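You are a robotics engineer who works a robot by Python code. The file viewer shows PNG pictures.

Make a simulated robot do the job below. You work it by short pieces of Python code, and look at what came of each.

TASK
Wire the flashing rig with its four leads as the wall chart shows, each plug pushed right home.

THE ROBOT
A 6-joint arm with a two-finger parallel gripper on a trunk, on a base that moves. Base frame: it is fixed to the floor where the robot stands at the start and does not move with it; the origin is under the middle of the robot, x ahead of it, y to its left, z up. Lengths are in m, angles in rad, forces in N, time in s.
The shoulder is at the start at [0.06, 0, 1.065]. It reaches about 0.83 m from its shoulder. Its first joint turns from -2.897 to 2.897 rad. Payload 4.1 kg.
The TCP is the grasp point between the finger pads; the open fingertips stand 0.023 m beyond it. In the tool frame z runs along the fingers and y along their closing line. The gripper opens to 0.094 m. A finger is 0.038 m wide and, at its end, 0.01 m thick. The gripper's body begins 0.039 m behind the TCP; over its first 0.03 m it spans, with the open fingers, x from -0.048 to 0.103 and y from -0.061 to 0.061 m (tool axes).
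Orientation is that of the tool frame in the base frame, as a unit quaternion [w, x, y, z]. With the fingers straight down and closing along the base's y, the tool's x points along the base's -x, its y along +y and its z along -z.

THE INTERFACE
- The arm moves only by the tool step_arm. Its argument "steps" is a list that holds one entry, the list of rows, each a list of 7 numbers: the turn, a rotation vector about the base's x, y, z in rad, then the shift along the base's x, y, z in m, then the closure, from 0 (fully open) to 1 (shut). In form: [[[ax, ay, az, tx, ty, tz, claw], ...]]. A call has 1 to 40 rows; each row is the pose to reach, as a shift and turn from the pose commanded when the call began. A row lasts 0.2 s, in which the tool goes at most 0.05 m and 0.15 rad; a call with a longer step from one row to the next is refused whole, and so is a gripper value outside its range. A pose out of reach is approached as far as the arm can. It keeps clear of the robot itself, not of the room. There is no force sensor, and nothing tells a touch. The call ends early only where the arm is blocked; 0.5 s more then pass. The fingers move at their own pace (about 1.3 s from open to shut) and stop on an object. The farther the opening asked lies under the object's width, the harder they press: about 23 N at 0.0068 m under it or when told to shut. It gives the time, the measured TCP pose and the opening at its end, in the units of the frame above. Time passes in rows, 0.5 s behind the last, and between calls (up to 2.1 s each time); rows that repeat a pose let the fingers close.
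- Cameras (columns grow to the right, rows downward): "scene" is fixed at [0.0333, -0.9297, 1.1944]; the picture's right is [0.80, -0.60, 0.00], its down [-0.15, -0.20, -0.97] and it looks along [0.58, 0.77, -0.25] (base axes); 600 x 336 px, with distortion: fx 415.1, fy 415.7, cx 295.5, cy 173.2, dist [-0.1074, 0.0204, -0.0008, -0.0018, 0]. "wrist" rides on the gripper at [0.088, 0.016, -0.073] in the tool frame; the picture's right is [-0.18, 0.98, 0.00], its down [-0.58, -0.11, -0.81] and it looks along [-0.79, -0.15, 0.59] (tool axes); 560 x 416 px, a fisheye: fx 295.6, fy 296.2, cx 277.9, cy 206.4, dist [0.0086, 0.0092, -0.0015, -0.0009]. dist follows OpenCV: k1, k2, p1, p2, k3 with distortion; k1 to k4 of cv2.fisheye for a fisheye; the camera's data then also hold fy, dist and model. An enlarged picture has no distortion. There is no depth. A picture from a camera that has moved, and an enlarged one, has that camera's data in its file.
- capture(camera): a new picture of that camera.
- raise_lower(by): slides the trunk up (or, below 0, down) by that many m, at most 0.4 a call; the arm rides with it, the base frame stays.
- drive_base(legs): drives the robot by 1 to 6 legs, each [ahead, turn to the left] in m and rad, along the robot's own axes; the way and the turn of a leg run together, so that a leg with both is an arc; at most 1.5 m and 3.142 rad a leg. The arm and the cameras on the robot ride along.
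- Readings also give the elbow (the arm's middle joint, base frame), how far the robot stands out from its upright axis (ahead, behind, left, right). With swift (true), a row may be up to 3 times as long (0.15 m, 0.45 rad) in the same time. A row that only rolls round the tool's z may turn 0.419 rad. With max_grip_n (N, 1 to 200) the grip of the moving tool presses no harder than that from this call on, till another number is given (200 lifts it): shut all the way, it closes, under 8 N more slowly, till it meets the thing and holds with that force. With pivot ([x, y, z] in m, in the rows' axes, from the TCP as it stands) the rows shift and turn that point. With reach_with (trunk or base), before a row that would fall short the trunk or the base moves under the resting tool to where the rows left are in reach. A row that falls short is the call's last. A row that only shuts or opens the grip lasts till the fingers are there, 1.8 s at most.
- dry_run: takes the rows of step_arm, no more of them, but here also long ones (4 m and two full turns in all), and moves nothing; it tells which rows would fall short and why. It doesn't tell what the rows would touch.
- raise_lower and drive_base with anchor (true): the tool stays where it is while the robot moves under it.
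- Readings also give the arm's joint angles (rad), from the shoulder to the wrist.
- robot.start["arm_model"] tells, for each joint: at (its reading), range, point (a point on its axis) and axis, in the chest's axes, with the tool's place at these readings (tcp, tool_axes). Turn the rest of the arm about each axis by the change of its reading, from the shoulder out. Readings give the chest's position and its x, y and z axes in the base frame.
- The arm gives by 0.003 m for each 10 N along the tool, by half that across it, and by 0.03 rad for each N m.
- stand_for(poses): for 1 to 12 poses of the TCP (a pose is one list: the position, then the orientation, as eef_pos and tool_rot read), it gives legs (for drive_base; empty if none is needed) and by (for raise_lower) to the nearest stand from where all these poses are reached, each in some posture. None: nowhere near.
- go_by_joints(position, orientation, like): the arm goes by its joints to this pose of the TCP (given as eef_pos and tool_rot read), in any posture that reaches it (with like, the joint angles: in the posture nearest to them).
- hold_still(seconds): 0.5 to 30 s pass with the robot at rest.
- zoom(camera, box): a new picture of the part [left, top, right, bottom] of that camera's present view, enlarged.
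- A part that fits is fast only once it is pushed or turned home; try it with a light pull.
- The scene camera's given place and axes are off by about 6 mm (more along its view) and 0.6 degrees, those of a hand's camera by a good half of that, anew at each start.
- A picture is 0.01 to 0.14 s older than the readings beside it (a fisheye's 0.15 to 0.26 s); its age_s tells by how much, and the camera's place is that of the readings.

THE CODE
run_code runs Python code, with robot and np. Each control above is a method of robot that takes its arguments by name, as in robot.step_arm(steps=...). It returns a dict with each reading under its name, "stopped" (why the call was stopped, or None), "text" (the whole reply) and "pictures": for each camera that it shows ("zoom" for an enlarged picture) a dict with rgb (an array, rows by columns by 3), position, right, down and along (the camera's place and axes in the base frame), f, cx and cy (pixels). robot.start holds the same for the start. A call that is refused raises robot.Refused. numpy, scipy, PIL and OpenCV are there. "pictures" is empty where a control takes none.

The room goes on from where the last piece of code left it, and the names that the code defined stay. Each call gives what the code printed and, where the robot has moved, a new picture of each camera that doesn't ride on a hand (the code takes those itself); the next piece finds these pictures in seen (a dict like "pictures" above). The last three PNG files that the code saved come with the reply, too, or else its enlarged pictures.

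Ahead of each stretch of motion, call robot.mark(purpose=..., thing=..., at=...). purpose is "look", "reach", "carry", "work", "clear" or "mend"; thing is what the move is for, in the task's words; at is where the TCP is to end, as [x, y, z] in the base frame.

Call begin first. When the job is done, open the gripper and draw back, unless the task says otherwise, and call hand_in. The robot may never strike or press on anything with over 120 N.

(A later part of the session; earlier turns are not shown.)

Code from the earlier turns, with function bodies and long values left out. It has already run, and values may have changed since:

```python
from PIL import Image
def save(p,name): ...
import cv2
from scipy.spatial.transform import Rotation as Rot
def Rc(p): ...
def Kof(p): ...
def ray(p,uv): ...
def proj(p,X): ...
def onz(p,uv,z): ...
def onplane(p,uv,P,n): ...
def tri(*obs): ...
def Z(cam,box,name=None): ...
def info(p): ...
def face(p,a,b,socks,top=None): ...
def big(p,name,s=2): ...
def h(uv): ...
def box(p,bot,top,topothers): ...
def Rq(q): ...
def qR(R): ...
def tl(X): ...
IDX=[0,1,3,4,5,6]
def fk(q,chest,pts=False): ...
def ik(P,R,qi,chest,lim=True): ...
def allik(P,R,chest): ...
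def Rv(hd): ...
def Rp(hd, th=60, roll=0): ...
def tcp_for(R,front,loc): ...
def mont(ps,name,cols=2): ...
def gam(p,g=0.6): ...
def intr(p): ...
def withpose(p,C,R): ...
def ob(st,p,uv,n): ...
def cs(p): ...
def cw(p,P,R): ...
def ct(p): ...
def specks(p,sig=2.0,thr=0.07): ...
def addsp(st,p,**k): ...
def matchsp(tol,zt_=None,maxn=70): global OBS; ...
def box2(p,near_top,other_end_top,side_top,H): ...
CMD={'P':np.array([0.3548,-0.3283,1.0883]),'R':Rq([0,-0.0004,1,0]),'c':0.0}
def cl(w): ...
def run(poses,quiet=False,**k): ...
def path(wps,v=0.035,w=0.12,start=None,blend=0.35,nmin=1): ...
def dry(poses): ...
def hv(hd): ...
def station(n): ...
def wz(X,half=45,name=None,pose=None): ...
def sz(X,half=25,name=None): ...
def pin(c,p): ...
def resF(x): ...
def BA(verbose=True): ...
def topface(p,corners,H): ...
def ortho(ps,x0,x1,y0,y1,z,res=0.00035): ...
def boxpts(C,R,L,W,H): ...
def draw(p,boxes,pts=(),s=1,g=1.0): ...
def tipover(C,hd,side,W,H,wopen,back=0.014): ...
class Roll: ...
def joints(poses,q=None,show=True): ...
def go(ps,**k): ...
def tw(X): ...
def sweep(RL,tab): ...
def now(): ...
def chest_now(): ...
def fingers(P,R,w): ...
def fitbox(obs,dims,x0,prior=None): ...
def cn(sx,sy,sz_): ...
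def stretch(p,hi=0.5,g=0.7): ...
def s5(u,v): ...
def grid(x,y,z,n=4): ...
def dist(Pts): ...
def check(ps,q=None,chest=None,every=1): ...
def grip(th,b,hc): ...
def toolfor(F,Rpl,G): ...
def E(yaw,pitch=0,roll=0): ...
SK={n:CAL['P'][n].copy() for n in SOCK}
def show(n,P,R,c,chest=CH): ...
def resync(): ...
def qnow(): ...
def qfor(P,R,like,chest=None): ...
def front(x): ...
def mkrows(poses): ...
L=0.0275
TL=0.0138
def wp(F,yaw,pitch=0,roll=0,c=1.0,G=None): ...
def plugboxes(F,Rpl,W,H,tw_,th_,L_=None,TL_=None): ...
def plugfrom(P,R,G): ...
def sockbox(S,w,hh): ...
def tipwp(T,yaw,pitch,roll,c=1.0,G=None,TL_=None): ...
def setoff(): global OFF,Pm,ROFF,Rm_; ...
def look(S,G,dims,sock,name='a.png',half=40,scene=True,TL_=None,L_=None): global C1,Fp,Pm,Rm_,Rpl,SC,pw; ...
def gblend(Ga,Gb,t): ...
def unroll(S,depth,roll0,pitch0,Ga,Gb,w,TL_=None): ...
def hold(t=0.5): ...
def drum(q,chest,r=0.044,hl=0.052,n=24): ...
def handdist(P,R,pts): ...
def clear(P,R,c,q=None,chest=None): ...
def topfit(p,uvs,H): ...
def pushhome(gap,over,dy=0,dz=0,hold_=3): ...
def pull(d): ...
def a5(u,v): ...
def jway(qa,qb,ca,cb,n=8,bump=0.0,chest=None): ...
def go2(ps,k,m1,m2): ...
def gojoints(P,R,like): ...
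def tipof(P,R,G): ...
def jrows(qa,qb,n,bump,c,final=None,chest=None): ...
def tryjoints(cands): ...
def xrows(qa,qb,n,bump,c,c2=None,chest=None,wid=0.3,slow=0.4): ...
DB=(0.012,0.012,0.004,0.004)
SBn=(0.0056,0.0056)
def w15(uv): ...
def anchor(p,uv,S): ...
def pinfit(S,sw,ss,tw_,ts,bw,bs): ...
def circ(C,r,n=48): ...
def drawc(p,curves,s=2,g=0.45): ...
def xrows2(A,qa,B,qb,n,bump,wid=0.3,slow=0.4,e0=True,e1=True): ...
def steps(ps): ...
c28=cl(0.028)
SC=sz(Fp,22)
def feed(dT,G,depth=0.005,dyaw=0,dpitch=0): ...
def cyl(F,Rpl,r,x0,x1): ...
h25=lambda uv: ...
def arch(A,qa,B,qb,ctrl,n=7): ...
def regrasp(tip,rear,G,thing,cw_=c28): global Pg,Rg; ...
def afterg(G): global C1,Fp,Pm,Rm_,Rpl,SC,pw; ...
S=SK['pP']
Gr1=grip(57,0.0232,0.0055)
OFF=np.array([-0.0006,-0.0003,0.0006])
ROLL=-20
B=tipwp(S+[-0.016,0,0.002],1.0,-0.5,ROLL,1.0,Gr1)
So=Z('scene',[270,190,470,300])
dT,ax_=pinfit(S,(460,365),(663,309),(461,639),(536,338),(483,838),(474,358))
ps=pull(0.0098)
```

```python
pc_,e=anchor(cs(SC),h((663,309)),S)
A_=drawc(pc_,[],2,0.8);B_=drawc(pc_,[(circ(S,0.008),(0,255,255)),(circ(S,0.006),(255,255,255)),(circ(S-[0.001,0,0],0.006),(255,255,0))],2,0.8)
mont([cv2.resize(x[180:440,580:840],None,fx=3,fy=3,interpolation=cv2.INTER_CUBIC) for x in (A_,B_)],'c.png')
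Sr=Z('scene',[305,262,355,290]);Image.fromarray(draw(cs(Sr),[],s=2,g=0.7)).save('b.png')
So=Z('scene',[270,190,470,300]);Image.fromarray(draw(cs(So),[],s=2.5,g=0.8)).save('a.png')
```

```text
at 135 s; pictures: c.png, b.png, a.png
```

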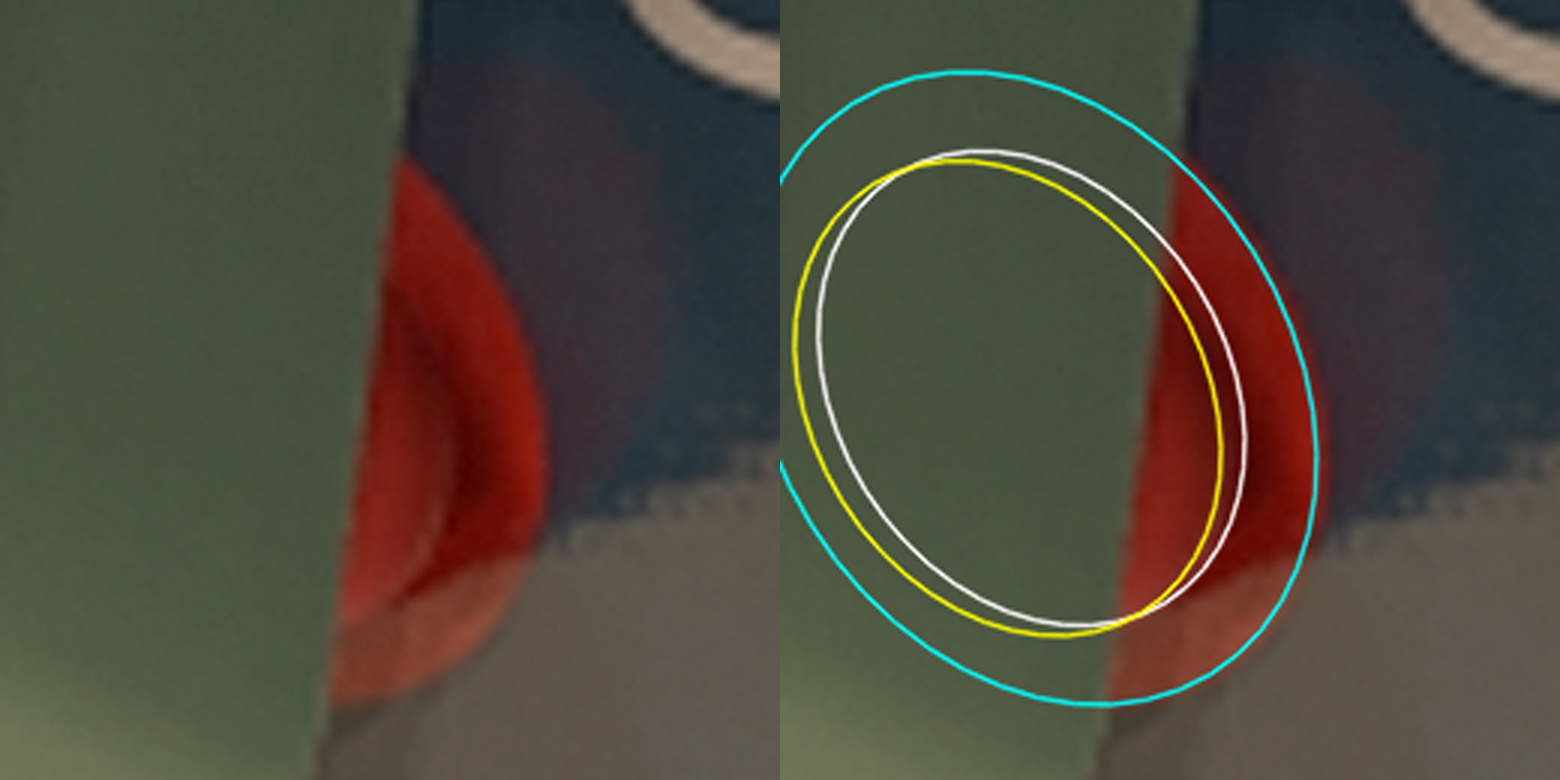

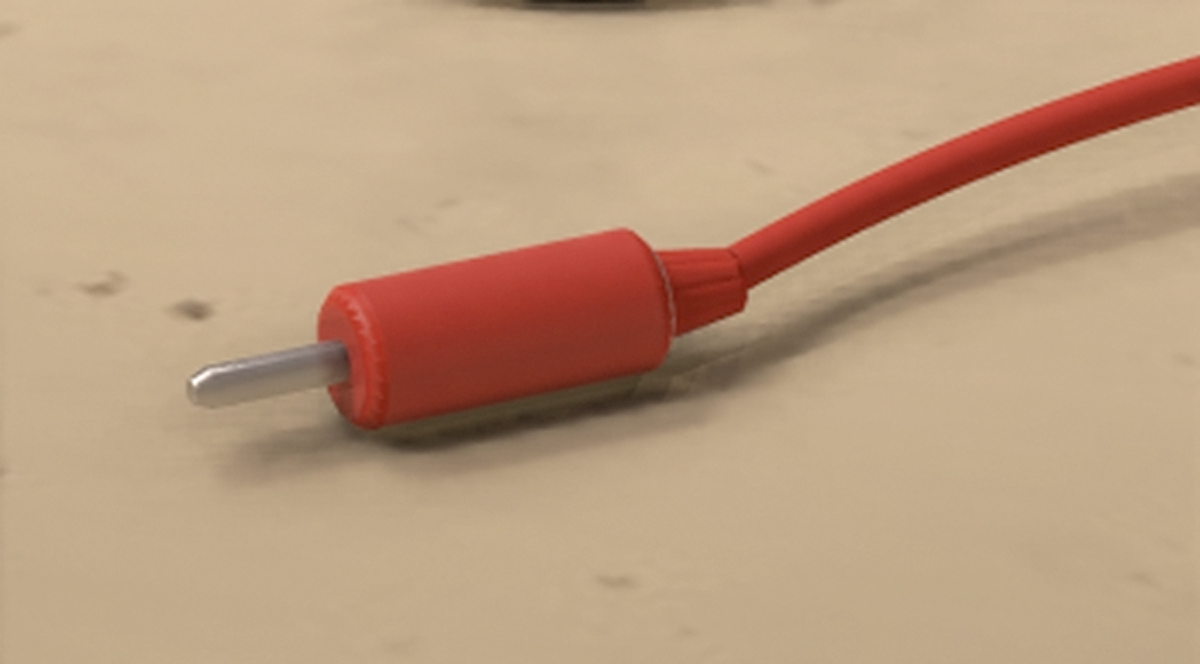

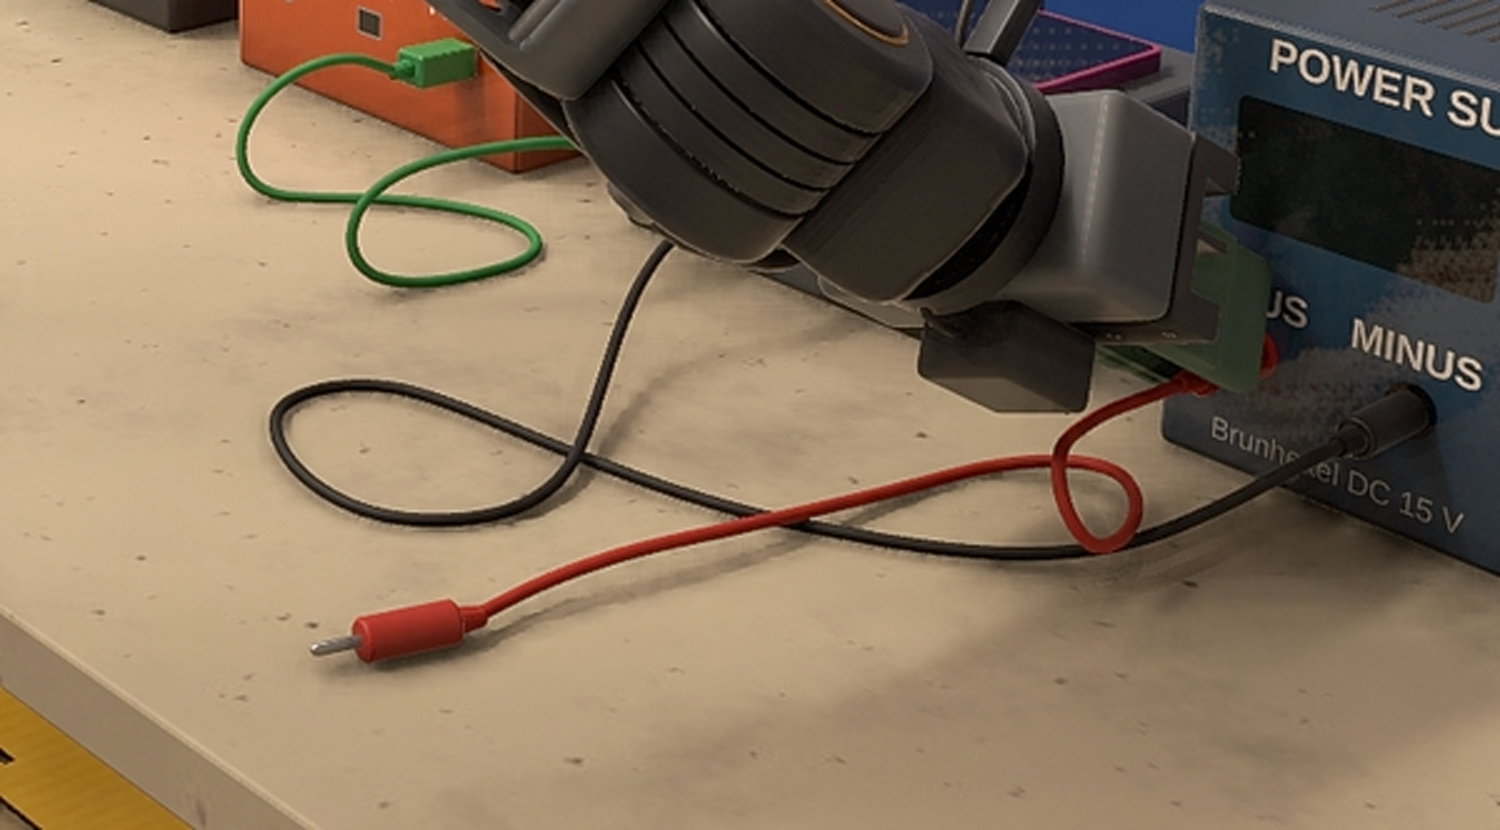

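```python
p=cs(Sr)
tp=onz(p,h((193,388)),0.806);rr=onz(p,h((738,283)),0.806);d=tp-rr;hr2=np.degrees(np.arctan2(d[1],d[0]));Fr2=tp-E(hr2).apply([TL,0,0]);print(tp,np.linalg.norm(d),hr2,Fr2)
Image.fromarray(drawc(p,cyl(Fr2,E(hr2),0.006,0,-L)+cyl(Fr2,E(hr2),0.002,0,TL-0.002),2,0.7)).save('b.png')
Fr2=Fr2+[-0.002,-0.0005,0];hr2+=1
for dz in (0,-0.04,-0.08):
  for dy in (0,6):
    for th in (52,50,48,46,44,42,40):
        b=0.038*np.cos(np.radians(th))+0.001
        P,R=toolfor(Fr2,E(hr2+dy,0,0),grip(th,b,0.0055));ch=chest_now()+[0,0,dz]
        q,e=ik(P,R,[0.65,1.45,0,0.69,-0.47,1.96,-0.45],ch);print(dz,dy,th,np.round(q[IDX],2),round(e,4),'overlap %.1f'%(26.8-b*1e3+5.5*np.tan(np.radians(90-th))))
```

```text
[ 0.4746 -0.4015  0.806 ] 0.04924875896179876 163.39418037522051 [ 0.4878 -0.4055  0.806 ]
0 0 52 [ 0.76  1.59  0.32 -0.43  2.01 -0.52] 0.0093 overlap 6.7
0 0 50 [ 0.77  1.61  0.28 -0.42  2.01 -0.53] 0.0054 overlap 6.0
0 0 48 [ 0.77  1.62  0.25 -0.41  2.01 -0.53] 0.0017 overlap 5.3
0 0 46 [ 0.78  1.54  0.4  -0.38  1.92 -0.5 ] 0.0 overlap 4.7
0 0 44 [ 0.78  1.47  0.52 -0.36  1.84 -0.48] 0.0 overlap 4.2
0 0 42 [ 0.78  1.42  0.6  -0.34  1.77 -0.47] 0.0 overlap 3.7
0 0 40 [ 0.79  1.38  0.67 -0.32  1.71 -0.46] 0.0 overlap 3.2
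0 6 52 [ 0.74  1.62  0.28 -0.49  2.01 -0.61] 0.0017 overlap 6.7
0 6 50 [ 0.75  1.55  0.39 -0.47  1.94 -0.58] 0.0 overlap 6.0
0 6 48 [ 0.75  1.49  0.51 -0.44  1.87 -0.55] 0.0 overlap 5.3
0 6 46 [ 0.75  1.44  0.59 -0.42  1.8  -0.54] 0.0 overlap 4.7
0 6 44 [ 0.76  1.4   0.66 -0.4   1.75 -0.52] 0.0 overlap 4.2
0 6 42 [ 0.76  1.36  0.72 -0.39  1.69 -0.52] 0.0 overlap 3.7
0 6 40 [ 0.77  1.33  0.77 -0.37  1.64 -0.51] 0.0 overlap 3.2
-0.04 0 52 [ 0.77  1.47  0.45 -0.43  2.01 -0.52] 0.0071 overlap 6.7
-0.04 0 50 [ 0.77  1.47  0.42 -0.42  2.01 -0.52] 0.003 overlap 6.0
-0.04 0 48 [ 0.77  1.46  0.44 -0.4   1.98 -0.52] 0.0 overlap 5.3
-0.04 0 46 [ 0.78  1.4   0.54 -0.38  1.91 -0.5 ] 0.0 overlap 4.7
-0.04 0 44 [ 0.78  1.36  0.61 -0.36  1.85 -0.48] 0.0 overlap 4.2
-0.04 0 42 [ 0.78  1.32  0.68 -0.34  1.8  -0.47] 0.0 overlap 3.7
-0.04 0 40 [ 0.79  1.28  0.74 -0.33  1.74 -0.47] 0.0 overlap 3.2
-0.04 6 52 [ 0.74  1.46  0.46 -0.49  1.99 -0.59] 0.0 overlap 6.7
-0.04 6 50 [ 0.75  1.41  0.55 -0.46  1.93 -0.57] 0.0 overlap 6.0
-0.04 6 48 [ 0.75  1.37  0.61 -0.44  1.87 -0.56] 0.0 overlap 5.3
-0.04 6 46 [ 0.75  1.33  0.67 -0.42  1.82 -0.54] 0.0 overlap 4.7
-0.04 6 44 [ 0.76  1.3   0.73 -0.41  1.77 -0.53] 0.0 overlap 4.2
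-0.04 6 42 [ 0.76  1.27  0.78 -0.39  1.73 -0.53] 0.0 overlap 3.7
-0.04 6 40 [ 0.77  1.24  0.83 -0.37  1.68 -0.52] 0.0 overlap 3.2
-0.08 0 52 [ 0.76  1.35  0.56 -0.43  2.01 -0.53] 0.0085 overlap 6.7
-0.08 0 50 [ 0.77  1.35  0.54 -0.42  2.01 -0.53] 0.0041 overlap 6.0
-0.08 0 48 [ 0.77  1.36  0.52 -0.4   2.   -0.53] 0.0 overlap 5.3
-0.08 0 46 [ 0.78  1.31  0.59 -0.38  1.95 -0.51] 0.0 overlap 4.7
-0.08 0 44 [ 0.78  1.27  0.66 -0.36  1.89 -0.5 ] 0.0 overlap 4.2
-0.08 0 42 [ 0.78  1.24  0.71 -0.35  1.84 -0.49] 0.0 overlap 3.7
-0.08 0 40 [ 0.79  1.2   0.77 -0.33  1.79 -0.48] 0.0 overlap 3.2
-0.08 6 52 [ 0.74  1.36  0.55 -0.49  2.01 -0.6 ] 0.0 overlap 6.7
-0.08 6 50 [ 0.75  1.32  0.61 -0.47  1.96 -0.59] 0.0 overlap 6.0
-0.08 6 48 [ 0.75  1.28  0.67 -0.45  1.91 -0.57] 0.0 overlap 5.3
-0.08 6 46 [ 0.75  1.25  0.72 -0.43  1.86 -0.56] 0.0 overlap 4.7
-0.08 6 44 [ 0.76  1.22  0.76 -0.41  1.82 -0.55] 0.0 overlap 4.2
-0.08 6 42 [ 0.76  1.19  0.81 -0.39  1.77 -0.55] 0.0 overlap 3.7
-0.08 6 40 [ 0.77  1.16  0.85 -0.38  1.73 -0.54] 0.0 overlap 3.2
at 135 s; pictures: b.png
```

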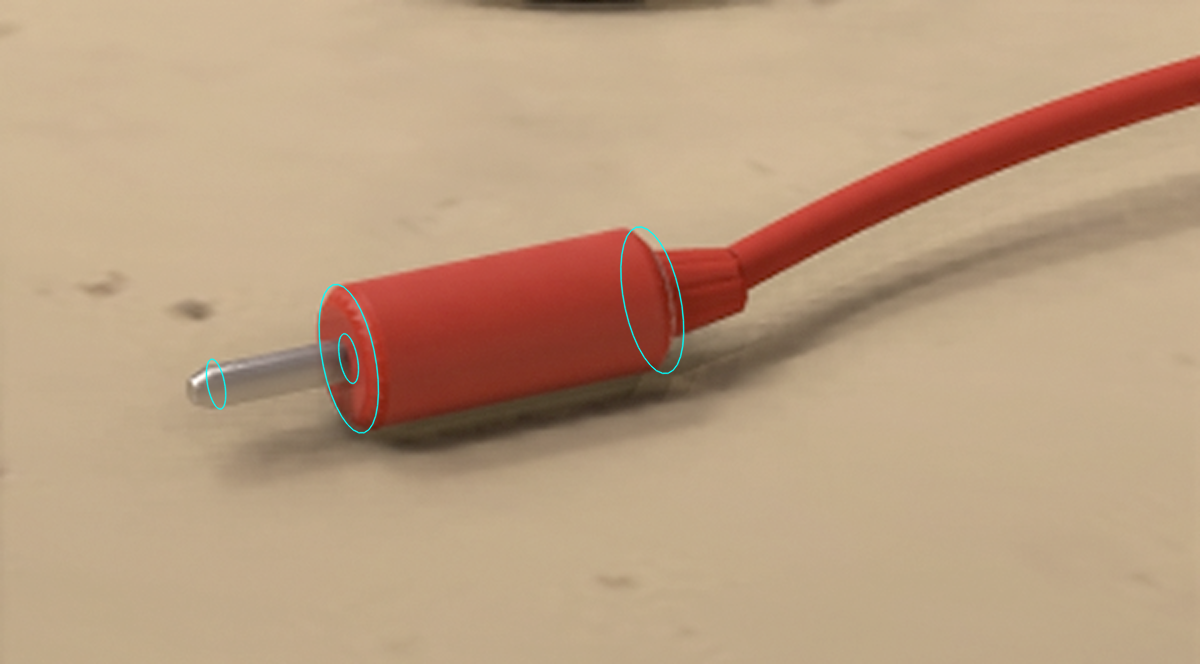

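```python
Gr2=grip(53,0.0248,0.0055);DY=11.5
def yawed(F,hd,dy): return F-E(hd).apply([0.0235,0,0])+E(hd+dy).apply([0.0235,0,0]),hd+dy
Fq,hq=yawed(Fr2,hr2,DY)
Pg,Rg=toolfor(Fq,E(hq),Gr2);Hv=(Pg+[0,0,0.022],Rg,c28)
qb=qfor(Hv[0],Rg,[0.75,1.5,0.5,-0.5,1.9,-0.6]);print(qb,qfor(Pg,Rg,qb[IDX]))
P0=CMD['P'].copy();R0=CMD['R'];upv=E(0,0,ROLL).apply([0,0,1])
A=(P0+upv*0.028+[-0.015,0,0],R0,c28);qa=qfor(A[0],R0,[0.838,1.258,0.965,1.613,0.536,0.757])
mid=arch(A,qa,Hv,qb,[[0.64,-0.43,0.91],[0.54,-0.385,0.895]])
ps=[(P0,R0,c28)]+path([A]+mid+[Hv],v=0.03,w=0.135,start=(P0,R0,c28),blend=0.45)
ps.append(ps[-1]);print(len(ps))
steps(ps);check(ps,every=2);dry(ps)
dry([(Pg,Rg,c28)])
```

```text
[ 0.7255  1.4764  0.      0.5001 -0.5438  1.923  -0.6379] [ 0.7255  1.5668  0.      0.3902 -0.5477  1.9397 -0.6487]
30
[(0, 0.0), (7, 0.0), (20, 0.01), (12, 0.11), (9, 0.13), (9, 0.13), (9, 0.13), (9, 0.13), (9, 0.13), (9, 0.13), (9, 0.13), (9, 0.13), (9, 0.13), (9, 0.13), (9, 0.13), (9, 0.13), (9, 0.13), (9, 0.13), (9, 0.13), (9, 0.13), (9, 0.13), (9, 0.13), (8, 0.13), (8, 0.13), (8, 0.13), (8, 0.13), (8, 0.13), (6, 0.1), (2, 0.03), (0, 0.0)]
0 [ 0.729 -0.474  0.861] [0.84 1.25 0.97 1.62 0.54 0.75] dq 0.01   [(3.0, 'finger', 'psu'), (26.1, 'finger', 'table')]
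2 [ 0.716 -0.466  0.883] [0.85 1.15 1.11 1.66 0.55 0.68] dq 0.10   [(16.0, 'finger', 'psu'), (48.3, 'finger', 'table')]
4 [ 0.699 -0.458  0.891] [0.88 1.12 1.14 1.51 0.68 0.58] dq 0.09   [(29.1, 'finger', 'psu'), (52.2, 'finger', 'dock')]
6 [ 0.683 -0.45   0.894] [0.92 1.11 1.12 1.34 0.8  0.48] dq 0.09   [(42.9, 'finger', 'psu'), (56.2, 'finger', 'table')]
8 [ 0.666 -0.443  0.896] [0.94 1.11 1.08 1.17 0.93 0.39] dq 0.09   [(57.8, 'finger', 'table'), (61.6, 'finger', 'psu')]
10 [ 0.649 -0.436  0.897] [0.95 1.12 1.03 1.   1.05 0.29] dq 0.08   [(59.1, 'finger', 'table'), (80.6, 'finger', 'psu')]
12 [ 0.632 -0.428  0.897] [0.96 1.13 0.97 0.83 1.17 0.19] dq 0.08   [(59.6, 'finger', 'table'), (89.0, 'rail', 'table')]
14 [ 0.614 -0.422  0.896] [0.95 1.14 0.91 0.67 1.29 0.08] dq 0.08   [(59.5, 'finger', 'table'), (94.5, 'rail', 'table')]
16 [ 0.596 -0.416  0.894] [ 0.93  1.16  0.85  0.51  1.4  -0.03] dq 0.08   [(58.1, 'finger', 'table'), (98.7, 'rail', 'table')]
18 [ 0.579 -0.411  0.89 ] [ 0.9   1.18  0.81  0.34  1.5  -0.15] dq 0.09   [(55.6, 'finger', 'table'), (100.8, 'rail', 'table')]
20 [ 0.562 -0.407  0.885] [ 0.87  1.2   0.77  0.16  1.59 -0.26] dq 0.09   [(51.4, 'finger', 'table'), (99.4, 'rail', 'table')]
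22 [ 0.547 -0.405  0.878] [ 0.83  1.24  0.74 -0.03  1.67 -0.37] dq 0.09   [(45.4, 'finger', 'table'), (93.3, 'block', 'table')]
24 [ 0.533 -0.406  0.869] [ 0.78  1.3   0.69 -0.23  1.75 -0.47] dq 0.10   [(37.6, 'finger', 'table'), (76.5, 'block', 'table')]
26 [ 0.522 -0.41   0.858] [ 0.74  1.41  0.57 -0.43  1.87 -0.58] dq 0.11   [(27.6, 'finger', 'table'), (53.4, 'block', 'table')]
28 [ 0.517 -0.413  0.852] [ 0.73  1.48  0.5  -0.54  1.92 -0.64] dq 0.03   [(22.5, 'finger', 'table'), (40.8, 'block', 'table')]
29 [ 0.517 -0.413  0.852] [ 0.73  1.48  0.5  -0.54  1.92 -0.64] dq 0.00   [(22.5, 'finger', 'table'), (40.8, 'block', 'table')]
every row is in reach
would fall short: row 1 (row 1: the arm is stretched; short by 0.17 m and 2.339 rad; another posture of the arm reaches the last pose; with reach_with the robot looks for a place from which the rows are in reach)
at 135 s; pictures: scene
```

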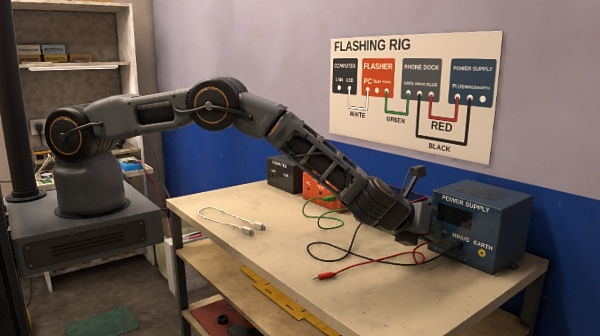

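```python
Gr2=grip(52,0.0251,0.0055);DY=12
Fq,hq=yawed(Fr2,hr2,DY)
Pg,Rg=toolfor(Fq,E(hq),Gr2);Hv=(Pg+[0,0,0.022],Rg,c28)
qb=qfor(Hv[0],Rg,[0.75,1.5,0.5,-0.5,1.9,-0.6]);print(qb,qfor(Pg,Rg,qb[IDX]))
mid=arch(A,qa,Hv,qb,[[0.64,-0.43,0.91],[0.54,-0.39,0.895]])
ps=[(P0,R0,c28)]+path([A]+mid+[Hv],v=0.03,w=0.135,start=(P0,R0,c28),blend=0.45)
ps.append(ps[-1])
d=robot.dry_run(steps=[mkrows(ps+[(Pg+[0,0,z],Rg,c28) for z in (0.015,0.007,0)])]);print(d['text']);assert 'every row is in reach' in d['text']
robot.mark(purpose='clear',thing='red plug in power supply PLUS',at=[float(v) for v in A[0]])
r=go(ps[:1],quiet=True);print(r['opening'],r['time_s'])
robot.mark(purpose='reach',thing='second plug of the red lead',at=[float(v) for v in Pg])
go(ps[1:])
Pm,Rm_=now();print(Pm-CMD['P'],(Rm_*CMD['R'].inv()).as_rotvec())
C1=wz(Fr2+E(hr2).apply([-0.008,0,0]),55,pose=(Pm,Rm_));pw=cw(C1,Pm,Rm_)
Image.fromarray(draw(pw,plugboxes(Fr2,E(hr2),*DB),s=1.5,g=0.6)).save('a.png')
So=Z('scene',[270,190,470,300]);Image.fromarray(draw(cs(So),[],s=2.5,g=0.8)).save('b.png')
```

```text
[ 0.7259  1.4435  0.      0.5571 -0.5348  1.884  -0.6288] [ 0.7259  1.5196  0.      0.4751 -0.5358  1.8891 -0.6319]
every row is in reach
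0.0276 136.3
t 142.4 stopped None rows 29 cmd [ 0.5165 -0.4128  0.8516] meas-cmd mm [-0.7  0.1 -0. ] rot mrad [-2.8  6.4  2.1] fk-cmd [-0.8 -0.1 -0.7] [-1.3  6.  -0.2] open 0.0276 q [0.726, 1.447, 0.0, 0.555, -0.539, 1.887, -0.628] [-0.495, 0.095]
[-0.0012  0.0002  0.0002] [-0.0018  0.0061  0.0006]
at 142 s; pictures: scene, a.png, b.png
```

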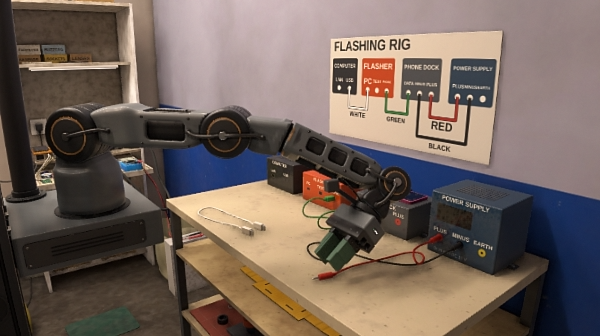

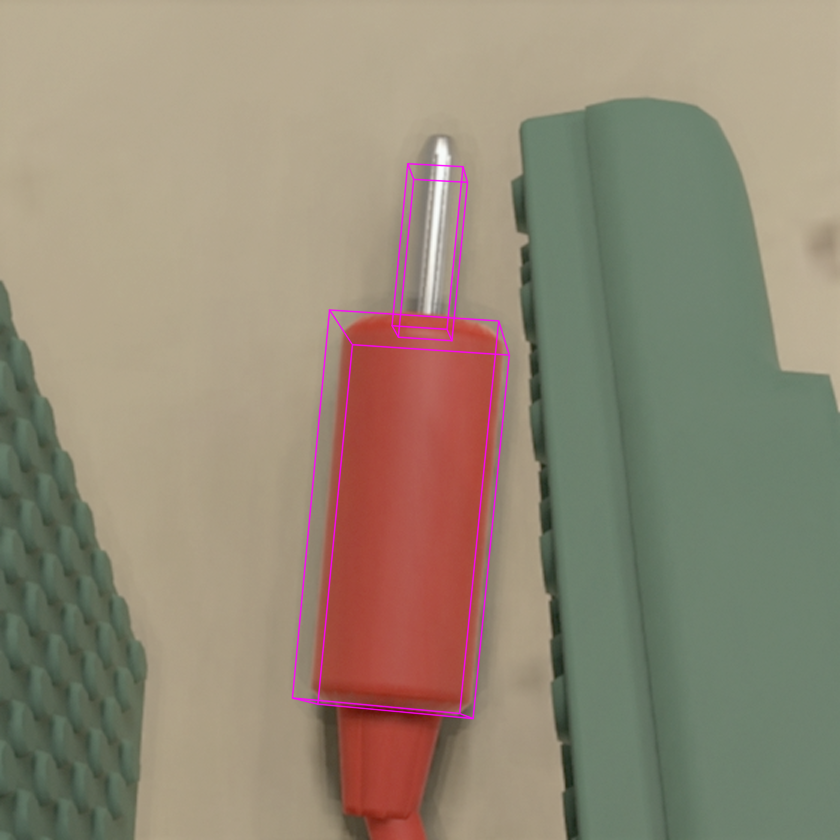

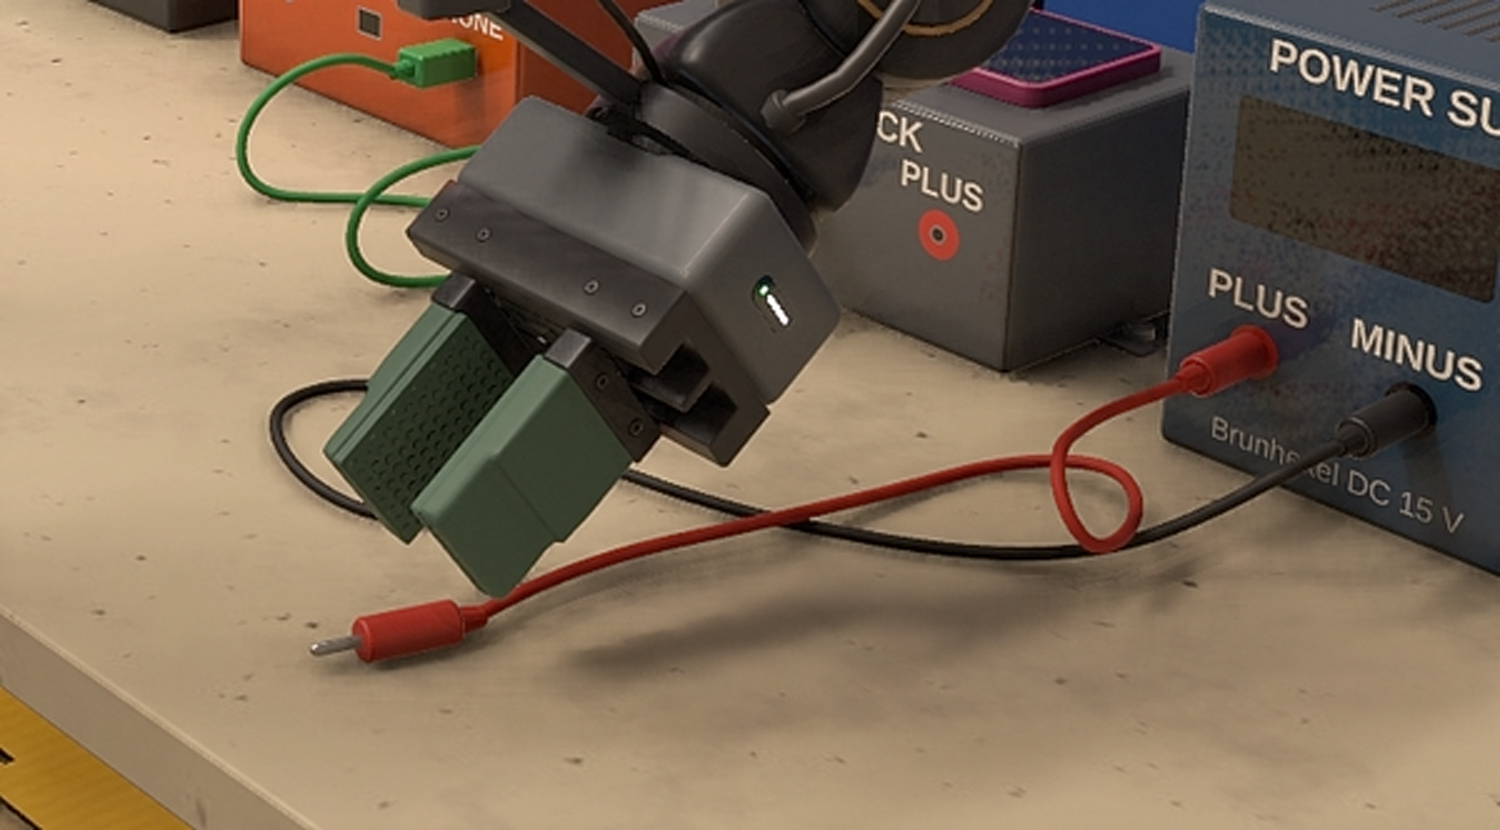

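```python
tp=onz(pw,w15((442,135)),0.806);rr=onz(pw,w15((389,710)),0.806);d=tp-rr;hd=np.degrees(np.arctan2(d[1],d[0]));print(tp,rr,np.linalg.norm(d),hd)
F=tp-E(hd).apply([TL+0.0005,0,0]);setoff()
Fq,hq_=yawed(F,hd,hq-hd)
Pg,Rg=toolfor(Fq,E(hq),Gr2);Pg=Pg-OFF*[1,1,0.5]+[0,0,0.0003];Rg=CMD['R'];print(Pg-CMD['P'])
ps=path([(Pg,Rg,c28)],v=0.009)+[(Pg,Rg,1.0)]
check(ps,every=2)
robot.mark(purpose='reach',thing='second plug of the red lead',at=[float(v) for v in Pg])
go(ps);afterg(Gr2)
```

```text
[ 0.4721 -0.4021  0.806 ] [ 0.5125 -0.4131  0.806 ] 0.04192960073351669 164.71535473644641
[ 0.0012  0.0001 -0.0218]
0 [ 0.517 -0.413  0.85 ] [ 0.73  1.45  0.55 -0.53  1.88 -0.63] dq 0.00   [(20.7, 'finger', 'table'), (40.3, 'block', 'table')]
2 [ 0.517 -0.413  0.837] [ 0.73  1.5   0.49 -0.54  1.89 -0.63] dq 0.03   [(8.0, 'finger', 'table'), (27.6, 'block', 'table')]
4 [ 0.518 -0.413  0.83 ] [ 0.72  1.53  0.45 -0.54  1.9  -0.64] dq 0.01   [(0.7, 'finger', 'table'), (20.3, 'block', 'table')]
5 [ 0.518 -0.413  0.83 ] [ 0.72  1.53  0.45 -0.54  1.9  -0.64] dq 0.00   [(0.7, 'finger', 'table'), (20.3, 'block', 'table')]
t 144.5 stopped None rows 6 cmd [ 0.5177 -0.4127  0.8299] meas-cmd mm [ 0.6 -1.5  1.2] rot mrad [-1.9  4.6 -0.6] fk-cmd [-0.9 -0.8  0.3] [-2.5  4.3 -1.9] open 0.0106 q [0.726, 1.534, 0.0, 0.447, -0.541, 1.904, -0.637] [-0.495, 0.095]
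[-0.0008 -0.0008  0.0013] [-0.0023  0.0044 -0.0015]
at 145 s; pictures: scene, a.png, b.png
```

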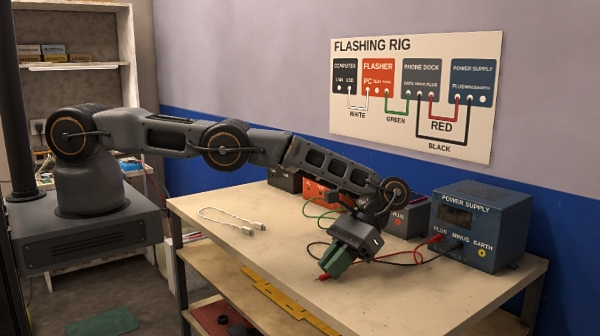

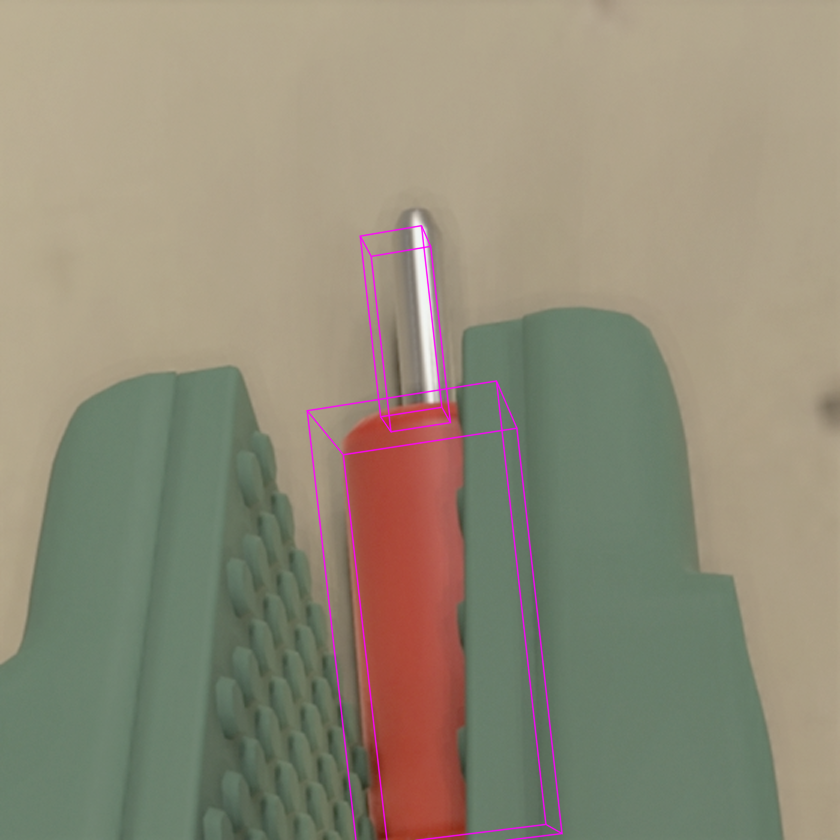

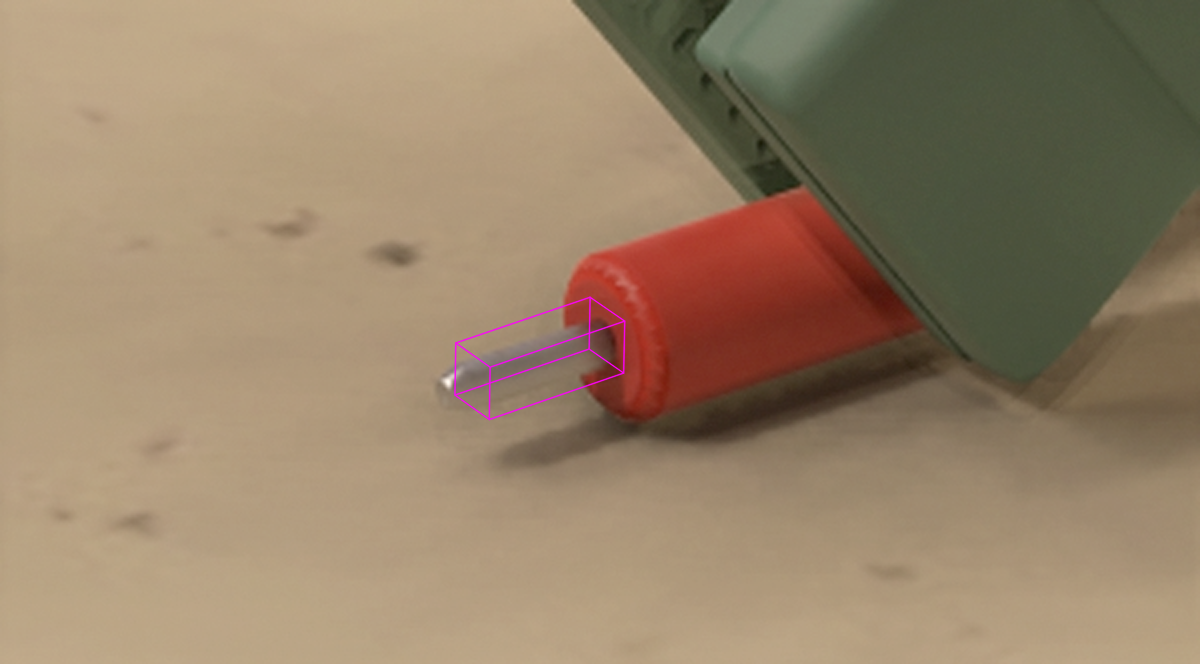

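```python
S=SK['dP'];Gg=Gr2;OFF=np.array([-0.0006,-0.0003,0.0006]);ROFF=Rot.identity()
ROLL=0
B=tipwp(S+[-0.016,0.0005,0.002],2.0,-1.0,ROLL,1.0,Gr2);qb=qfor(B[0],B[1],[0.72,1.05,1.39,1.87,0.64,0.79]);print(qb)
P0=CMD['P'].copy();R0=CMD['R']
A=(P0+[0,0.001,0.02],R0,1.0);qa=qfor(A[0],R0,[0.726,1.534,0.447,-0.541,1.904,-0.637])
mid=arch(A,qa,B,qb,[[0.52,-0.385,0.93],[0.62,-0.35,0.94],[0.68,-0.362,0.89]],n=8)
ps=path([A]+mid+[B],v=0.03,w=0.13,blend=0.45)
ps.append(ps[-1]);print(len(ps))
check(ps,every=3)
for p in ps[::3]: print(np.round(tipof(p[0],p[1],Gr2),3),np.round(plugfrom(p[0],p[1],Gr2)[1].as_euler('ZYX',degrees=True)))
assert min(clear(*p)[0][0] for p in ps[2:])>25
robot.mark(purpose='carry',thing='second red plug to dock PLUS',at=[float(v) for v in B[0]])
go(ps)
So=Z('scene',[270,190,470,300]);Image.fromarray(draw(cs(So),[],s=2.5,g=0.8)).save('c.png')
look(S,Gr2,DB,SBn)
```

```text
[0.7743 1.0067 0.     1.4181 1.6057 0.6167 0.9651]
29
0 [ 0.518 -0.412  0.837] [ 0.72  1.5   0.49 -0.53  1.89 -0.63] dq 0.05   [(8.1, 'finger', 'table'), (27.7, 'block', 'table')]
3 [ 0.528 -0.398  0.881] [ 0.76  1.26  0.75 -0.29  1.77 -0.47] dq 0.10   [(51.2, 'finger', 'table'), (85.1, 'block', 'table')]
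6 [ 0.552 -0.384  0.905] [ 0.8   1.15  0.82 -0.    1.69 -0.26] dq 0.09   [(74.6, 'finger', 'table'), (118.7, 'block', 'table')]
9 [ 0.582 -0.373  0.914] [ 0.83  1.11  0.88  0.26  1.59 -0.02] dq 0.08   [(83.5, 'finger', 'table'), (125.9, 'rail', 'table')]
12 [ 0.611 -0.367  0.913] [0.85 1.07 0.97 0.5  1.44 0.2 ] dq 0.08   [(82.6, 'finger', 'table'), (118.5, 'rail', 'table')]
15 [ 0.639 -0.363  0.907] [0.86 1.05 1.07 0.72 1.26 0.41] dq 0.07   [(75.3, 'finger', 'table'), (102.6, 'rail', 'psu')]
18 [ 0.662 -0.362  0.896] [0.86 1.03 1.19 0.95 1.07 0.58] dq 0.08   [(64.5, 'finger', 'table'), (76.4, 'finger', 'dock')]
21 [ 0.68  -0.363  0.884] [0.84 1.02 1.29 1.18 0.89 0.74] dq 0.08   [(52.6, 'finger', 'table'), (52.7, 'finger', 'dock')]
24 [ 0.694 -0.365  0.872] [0.8  1.01 1.38 1.43 0.73 0.88] dq 0.08   [(37.5, 'finger', 'dock'), (41.6, 'finger', 'table')]
27 [ 0.702 -0.367  0.864] [0.77 1.01 1.42 1.61 0.62 0.97] dq 0.02   [(31.1, 'finger', 'dock'), (34.9, 'finger', 'table')]
28 [ 0.702 -0.367  0.864] [0.77 1.01 1.42 1.61 0.62 0.97] dq 0.00   [(31.1, 'finger', 'dock'), (34.9, 'finger', 'table')]
[ 0.472 -0.41   0.814] [176.   0.   0.]
[ 0.49  -0.387  0.849] [164.  12.  -2.]
[ 0.527 -0.362  0.866] [144.  22.  -8.]
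[ 0.572 -0.343  0.874] [120.  26. -16.]
[ 0.617 -0.333  0.875] [ 96.  23. -22.]
[ 0.658 -0.33   0.873] [ 74.  17. -24.]
[ 0.693 -0.334  0.866] [ 54.  10. -22.]
[ 0.72  -0.344  0.858] [ 35.   4. -16.]
[ 0.739 -0.356  0.848] [15. -0. -7.]
[ 0.747 -0.365  0.841] [ 2. -1.  0.]
t 150.4 stopped None rows 29 cmd [ 0.7018 -0.3667  0.864 ] meas-cmd mm [ 0.4 -1.   0.2] rot mrad [ 1.8  3.1 -2.7] fk-cmd [ 0.2 -1.4  0.6] [ 1.3  0.5 -5.4] open 0.0105 q [0.775, 1.007, 0.0, 1.415, 1.604, 0.614, 0.972] [-0.495, 0.095]
off [-0.0001 -0.001   0.0011] tip-S [-0.0155 -0.0004  0.0025] [ 1.7418 -0.9258  0.0863]
at 150 s; pictures: scene, c.png, a.png, b.png
```

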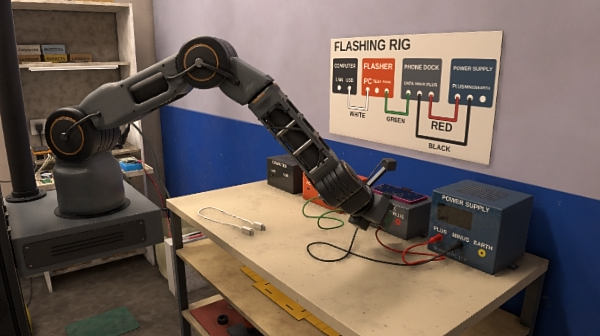

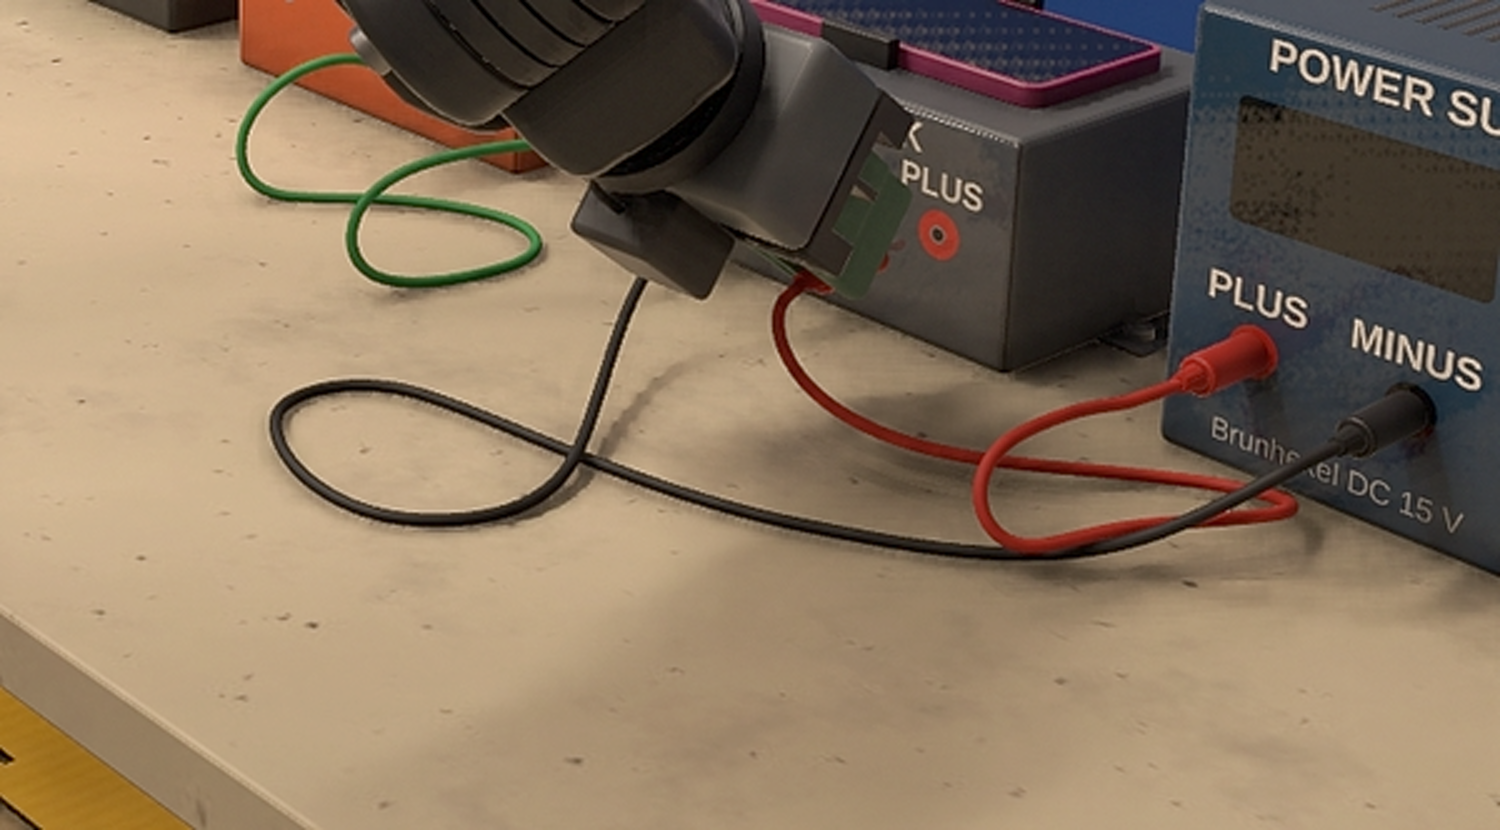

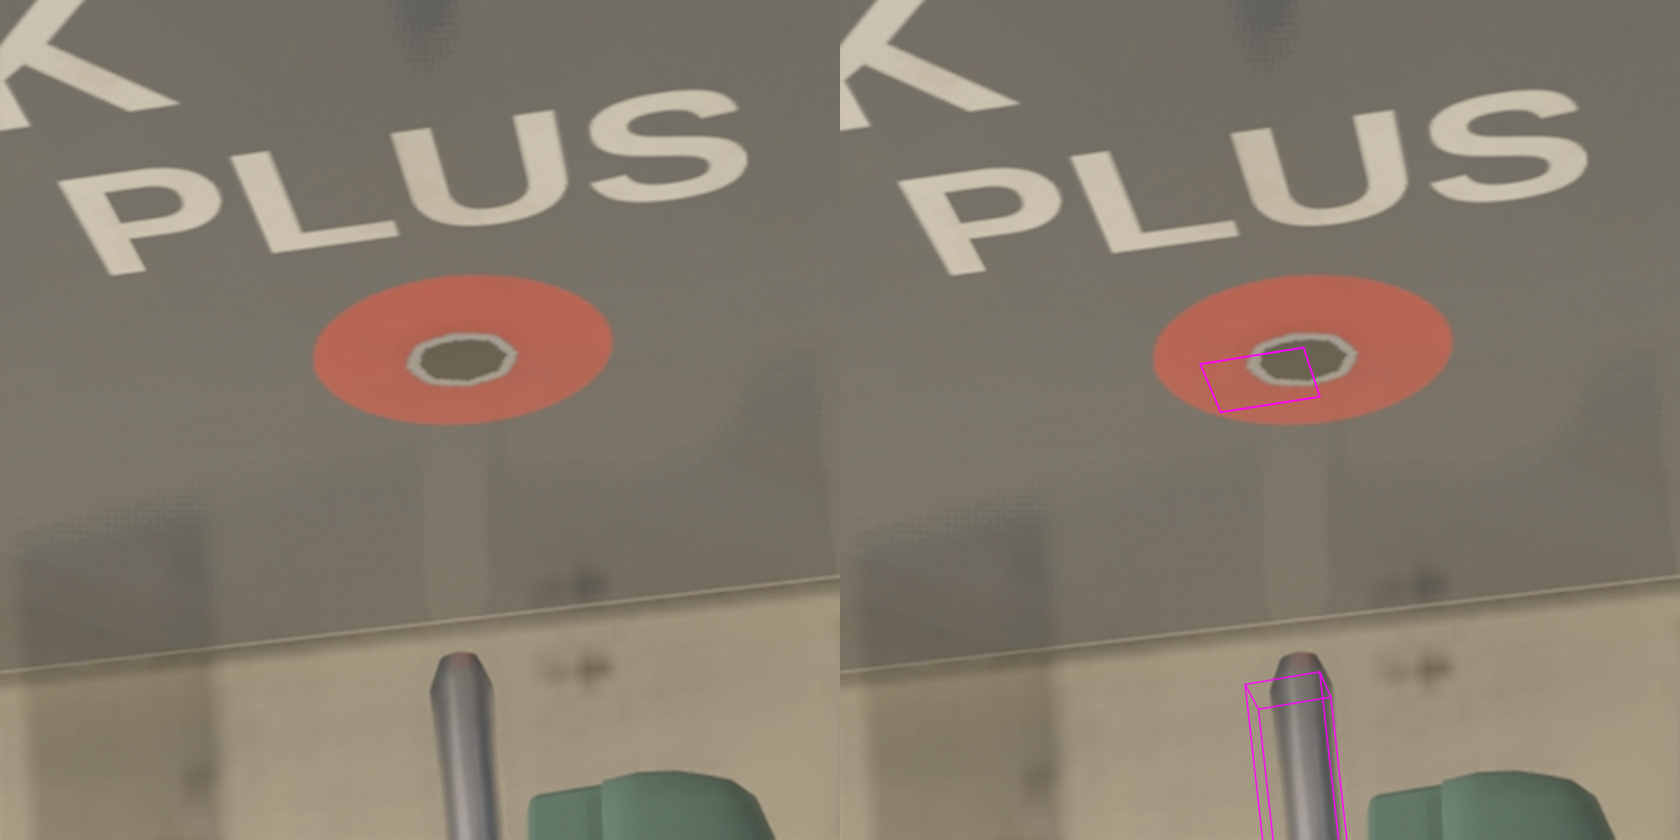

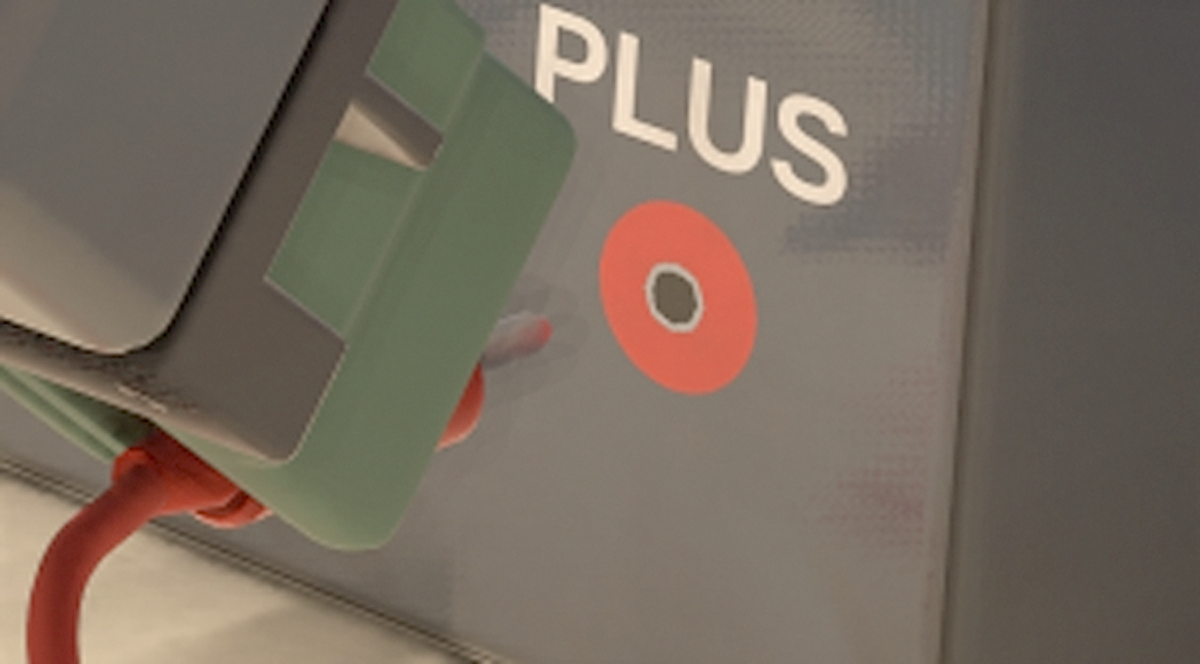

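```python
dT,ax_=pinfit(S,(462,360),(674,297),(460,656),(547,329),(474,838),(488,347))
assert abs(dT[1])<0.003 and abs(dT[2])<0.004
ps=feed(dT,Gr2,0.005,0,-0.7)
check(ps,every=3)
robot.mark(purpose='carry',thing='second red plug into dock PLUS',at=[float(v) for v in ps[-1][0]])
go(ps)
look(S,Gr2,DB,SBn)
```

```text
cam shifts [-0.0007  0.0023 -0.0001] [ 0.0001 -0.0001  0.0001] tip-S [-0.0157  0.0009  0.0006] [0.0005, 0.0005] yaw 0.1 pitch(down) 1.6
0 [ 0.703 -0.367  0.864] [0.77 1.01 1.41 1.61 0.62 0.97] dq 0.01   [(29.4, 'finger', 'dock'), (34.7, 'finger', 'table')]
3 [ 0.715 -0.368  0.863] [0.76 1.04 1.36 1.6  0.61 0.99] dq 0.01   [(17.7, 'finger', 'dock'), (33.8, 'finger', 'table')]
6 [ 0.722 -0.368  0.863] [0.75 1.05 1.34 1.59 0.61 1.02] dq 0.01   [(10.7, 'finger', 'dock'), (33.8, 'finger', 'table')]
7 [ 0.722 -0.368  0.863] [0.75 1.05 1.34 1.59 0.61 1.02] dq 0.00   [(10.7, 'finger', 'dock'), (33.8, 'finger', 'table')]
t 152.1 stopped None rows 8 cmd [ 0.7222 -0.3676  0.8628] meas-cmd mm [-1.1  1.1 -1.7] rot mrad [-0.6 -0.8 -1.8] fk-cmd [-1.5 -1.1 -0.7] [-0.7 -1.7 -3.3] open 0.0105 q [0.754, 1.051, 0.0, 1.339, 1.595, 0.607, 1.007] [-0.495, 0.095]
off [-0.0018 -0.0002 -0.0004] tip-S [ 0.0035 -0.0004  0.0005] [ 1.8428 -1.7767 -0.0644]
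at 152 s; pictures: scene, a.png, b.png
```

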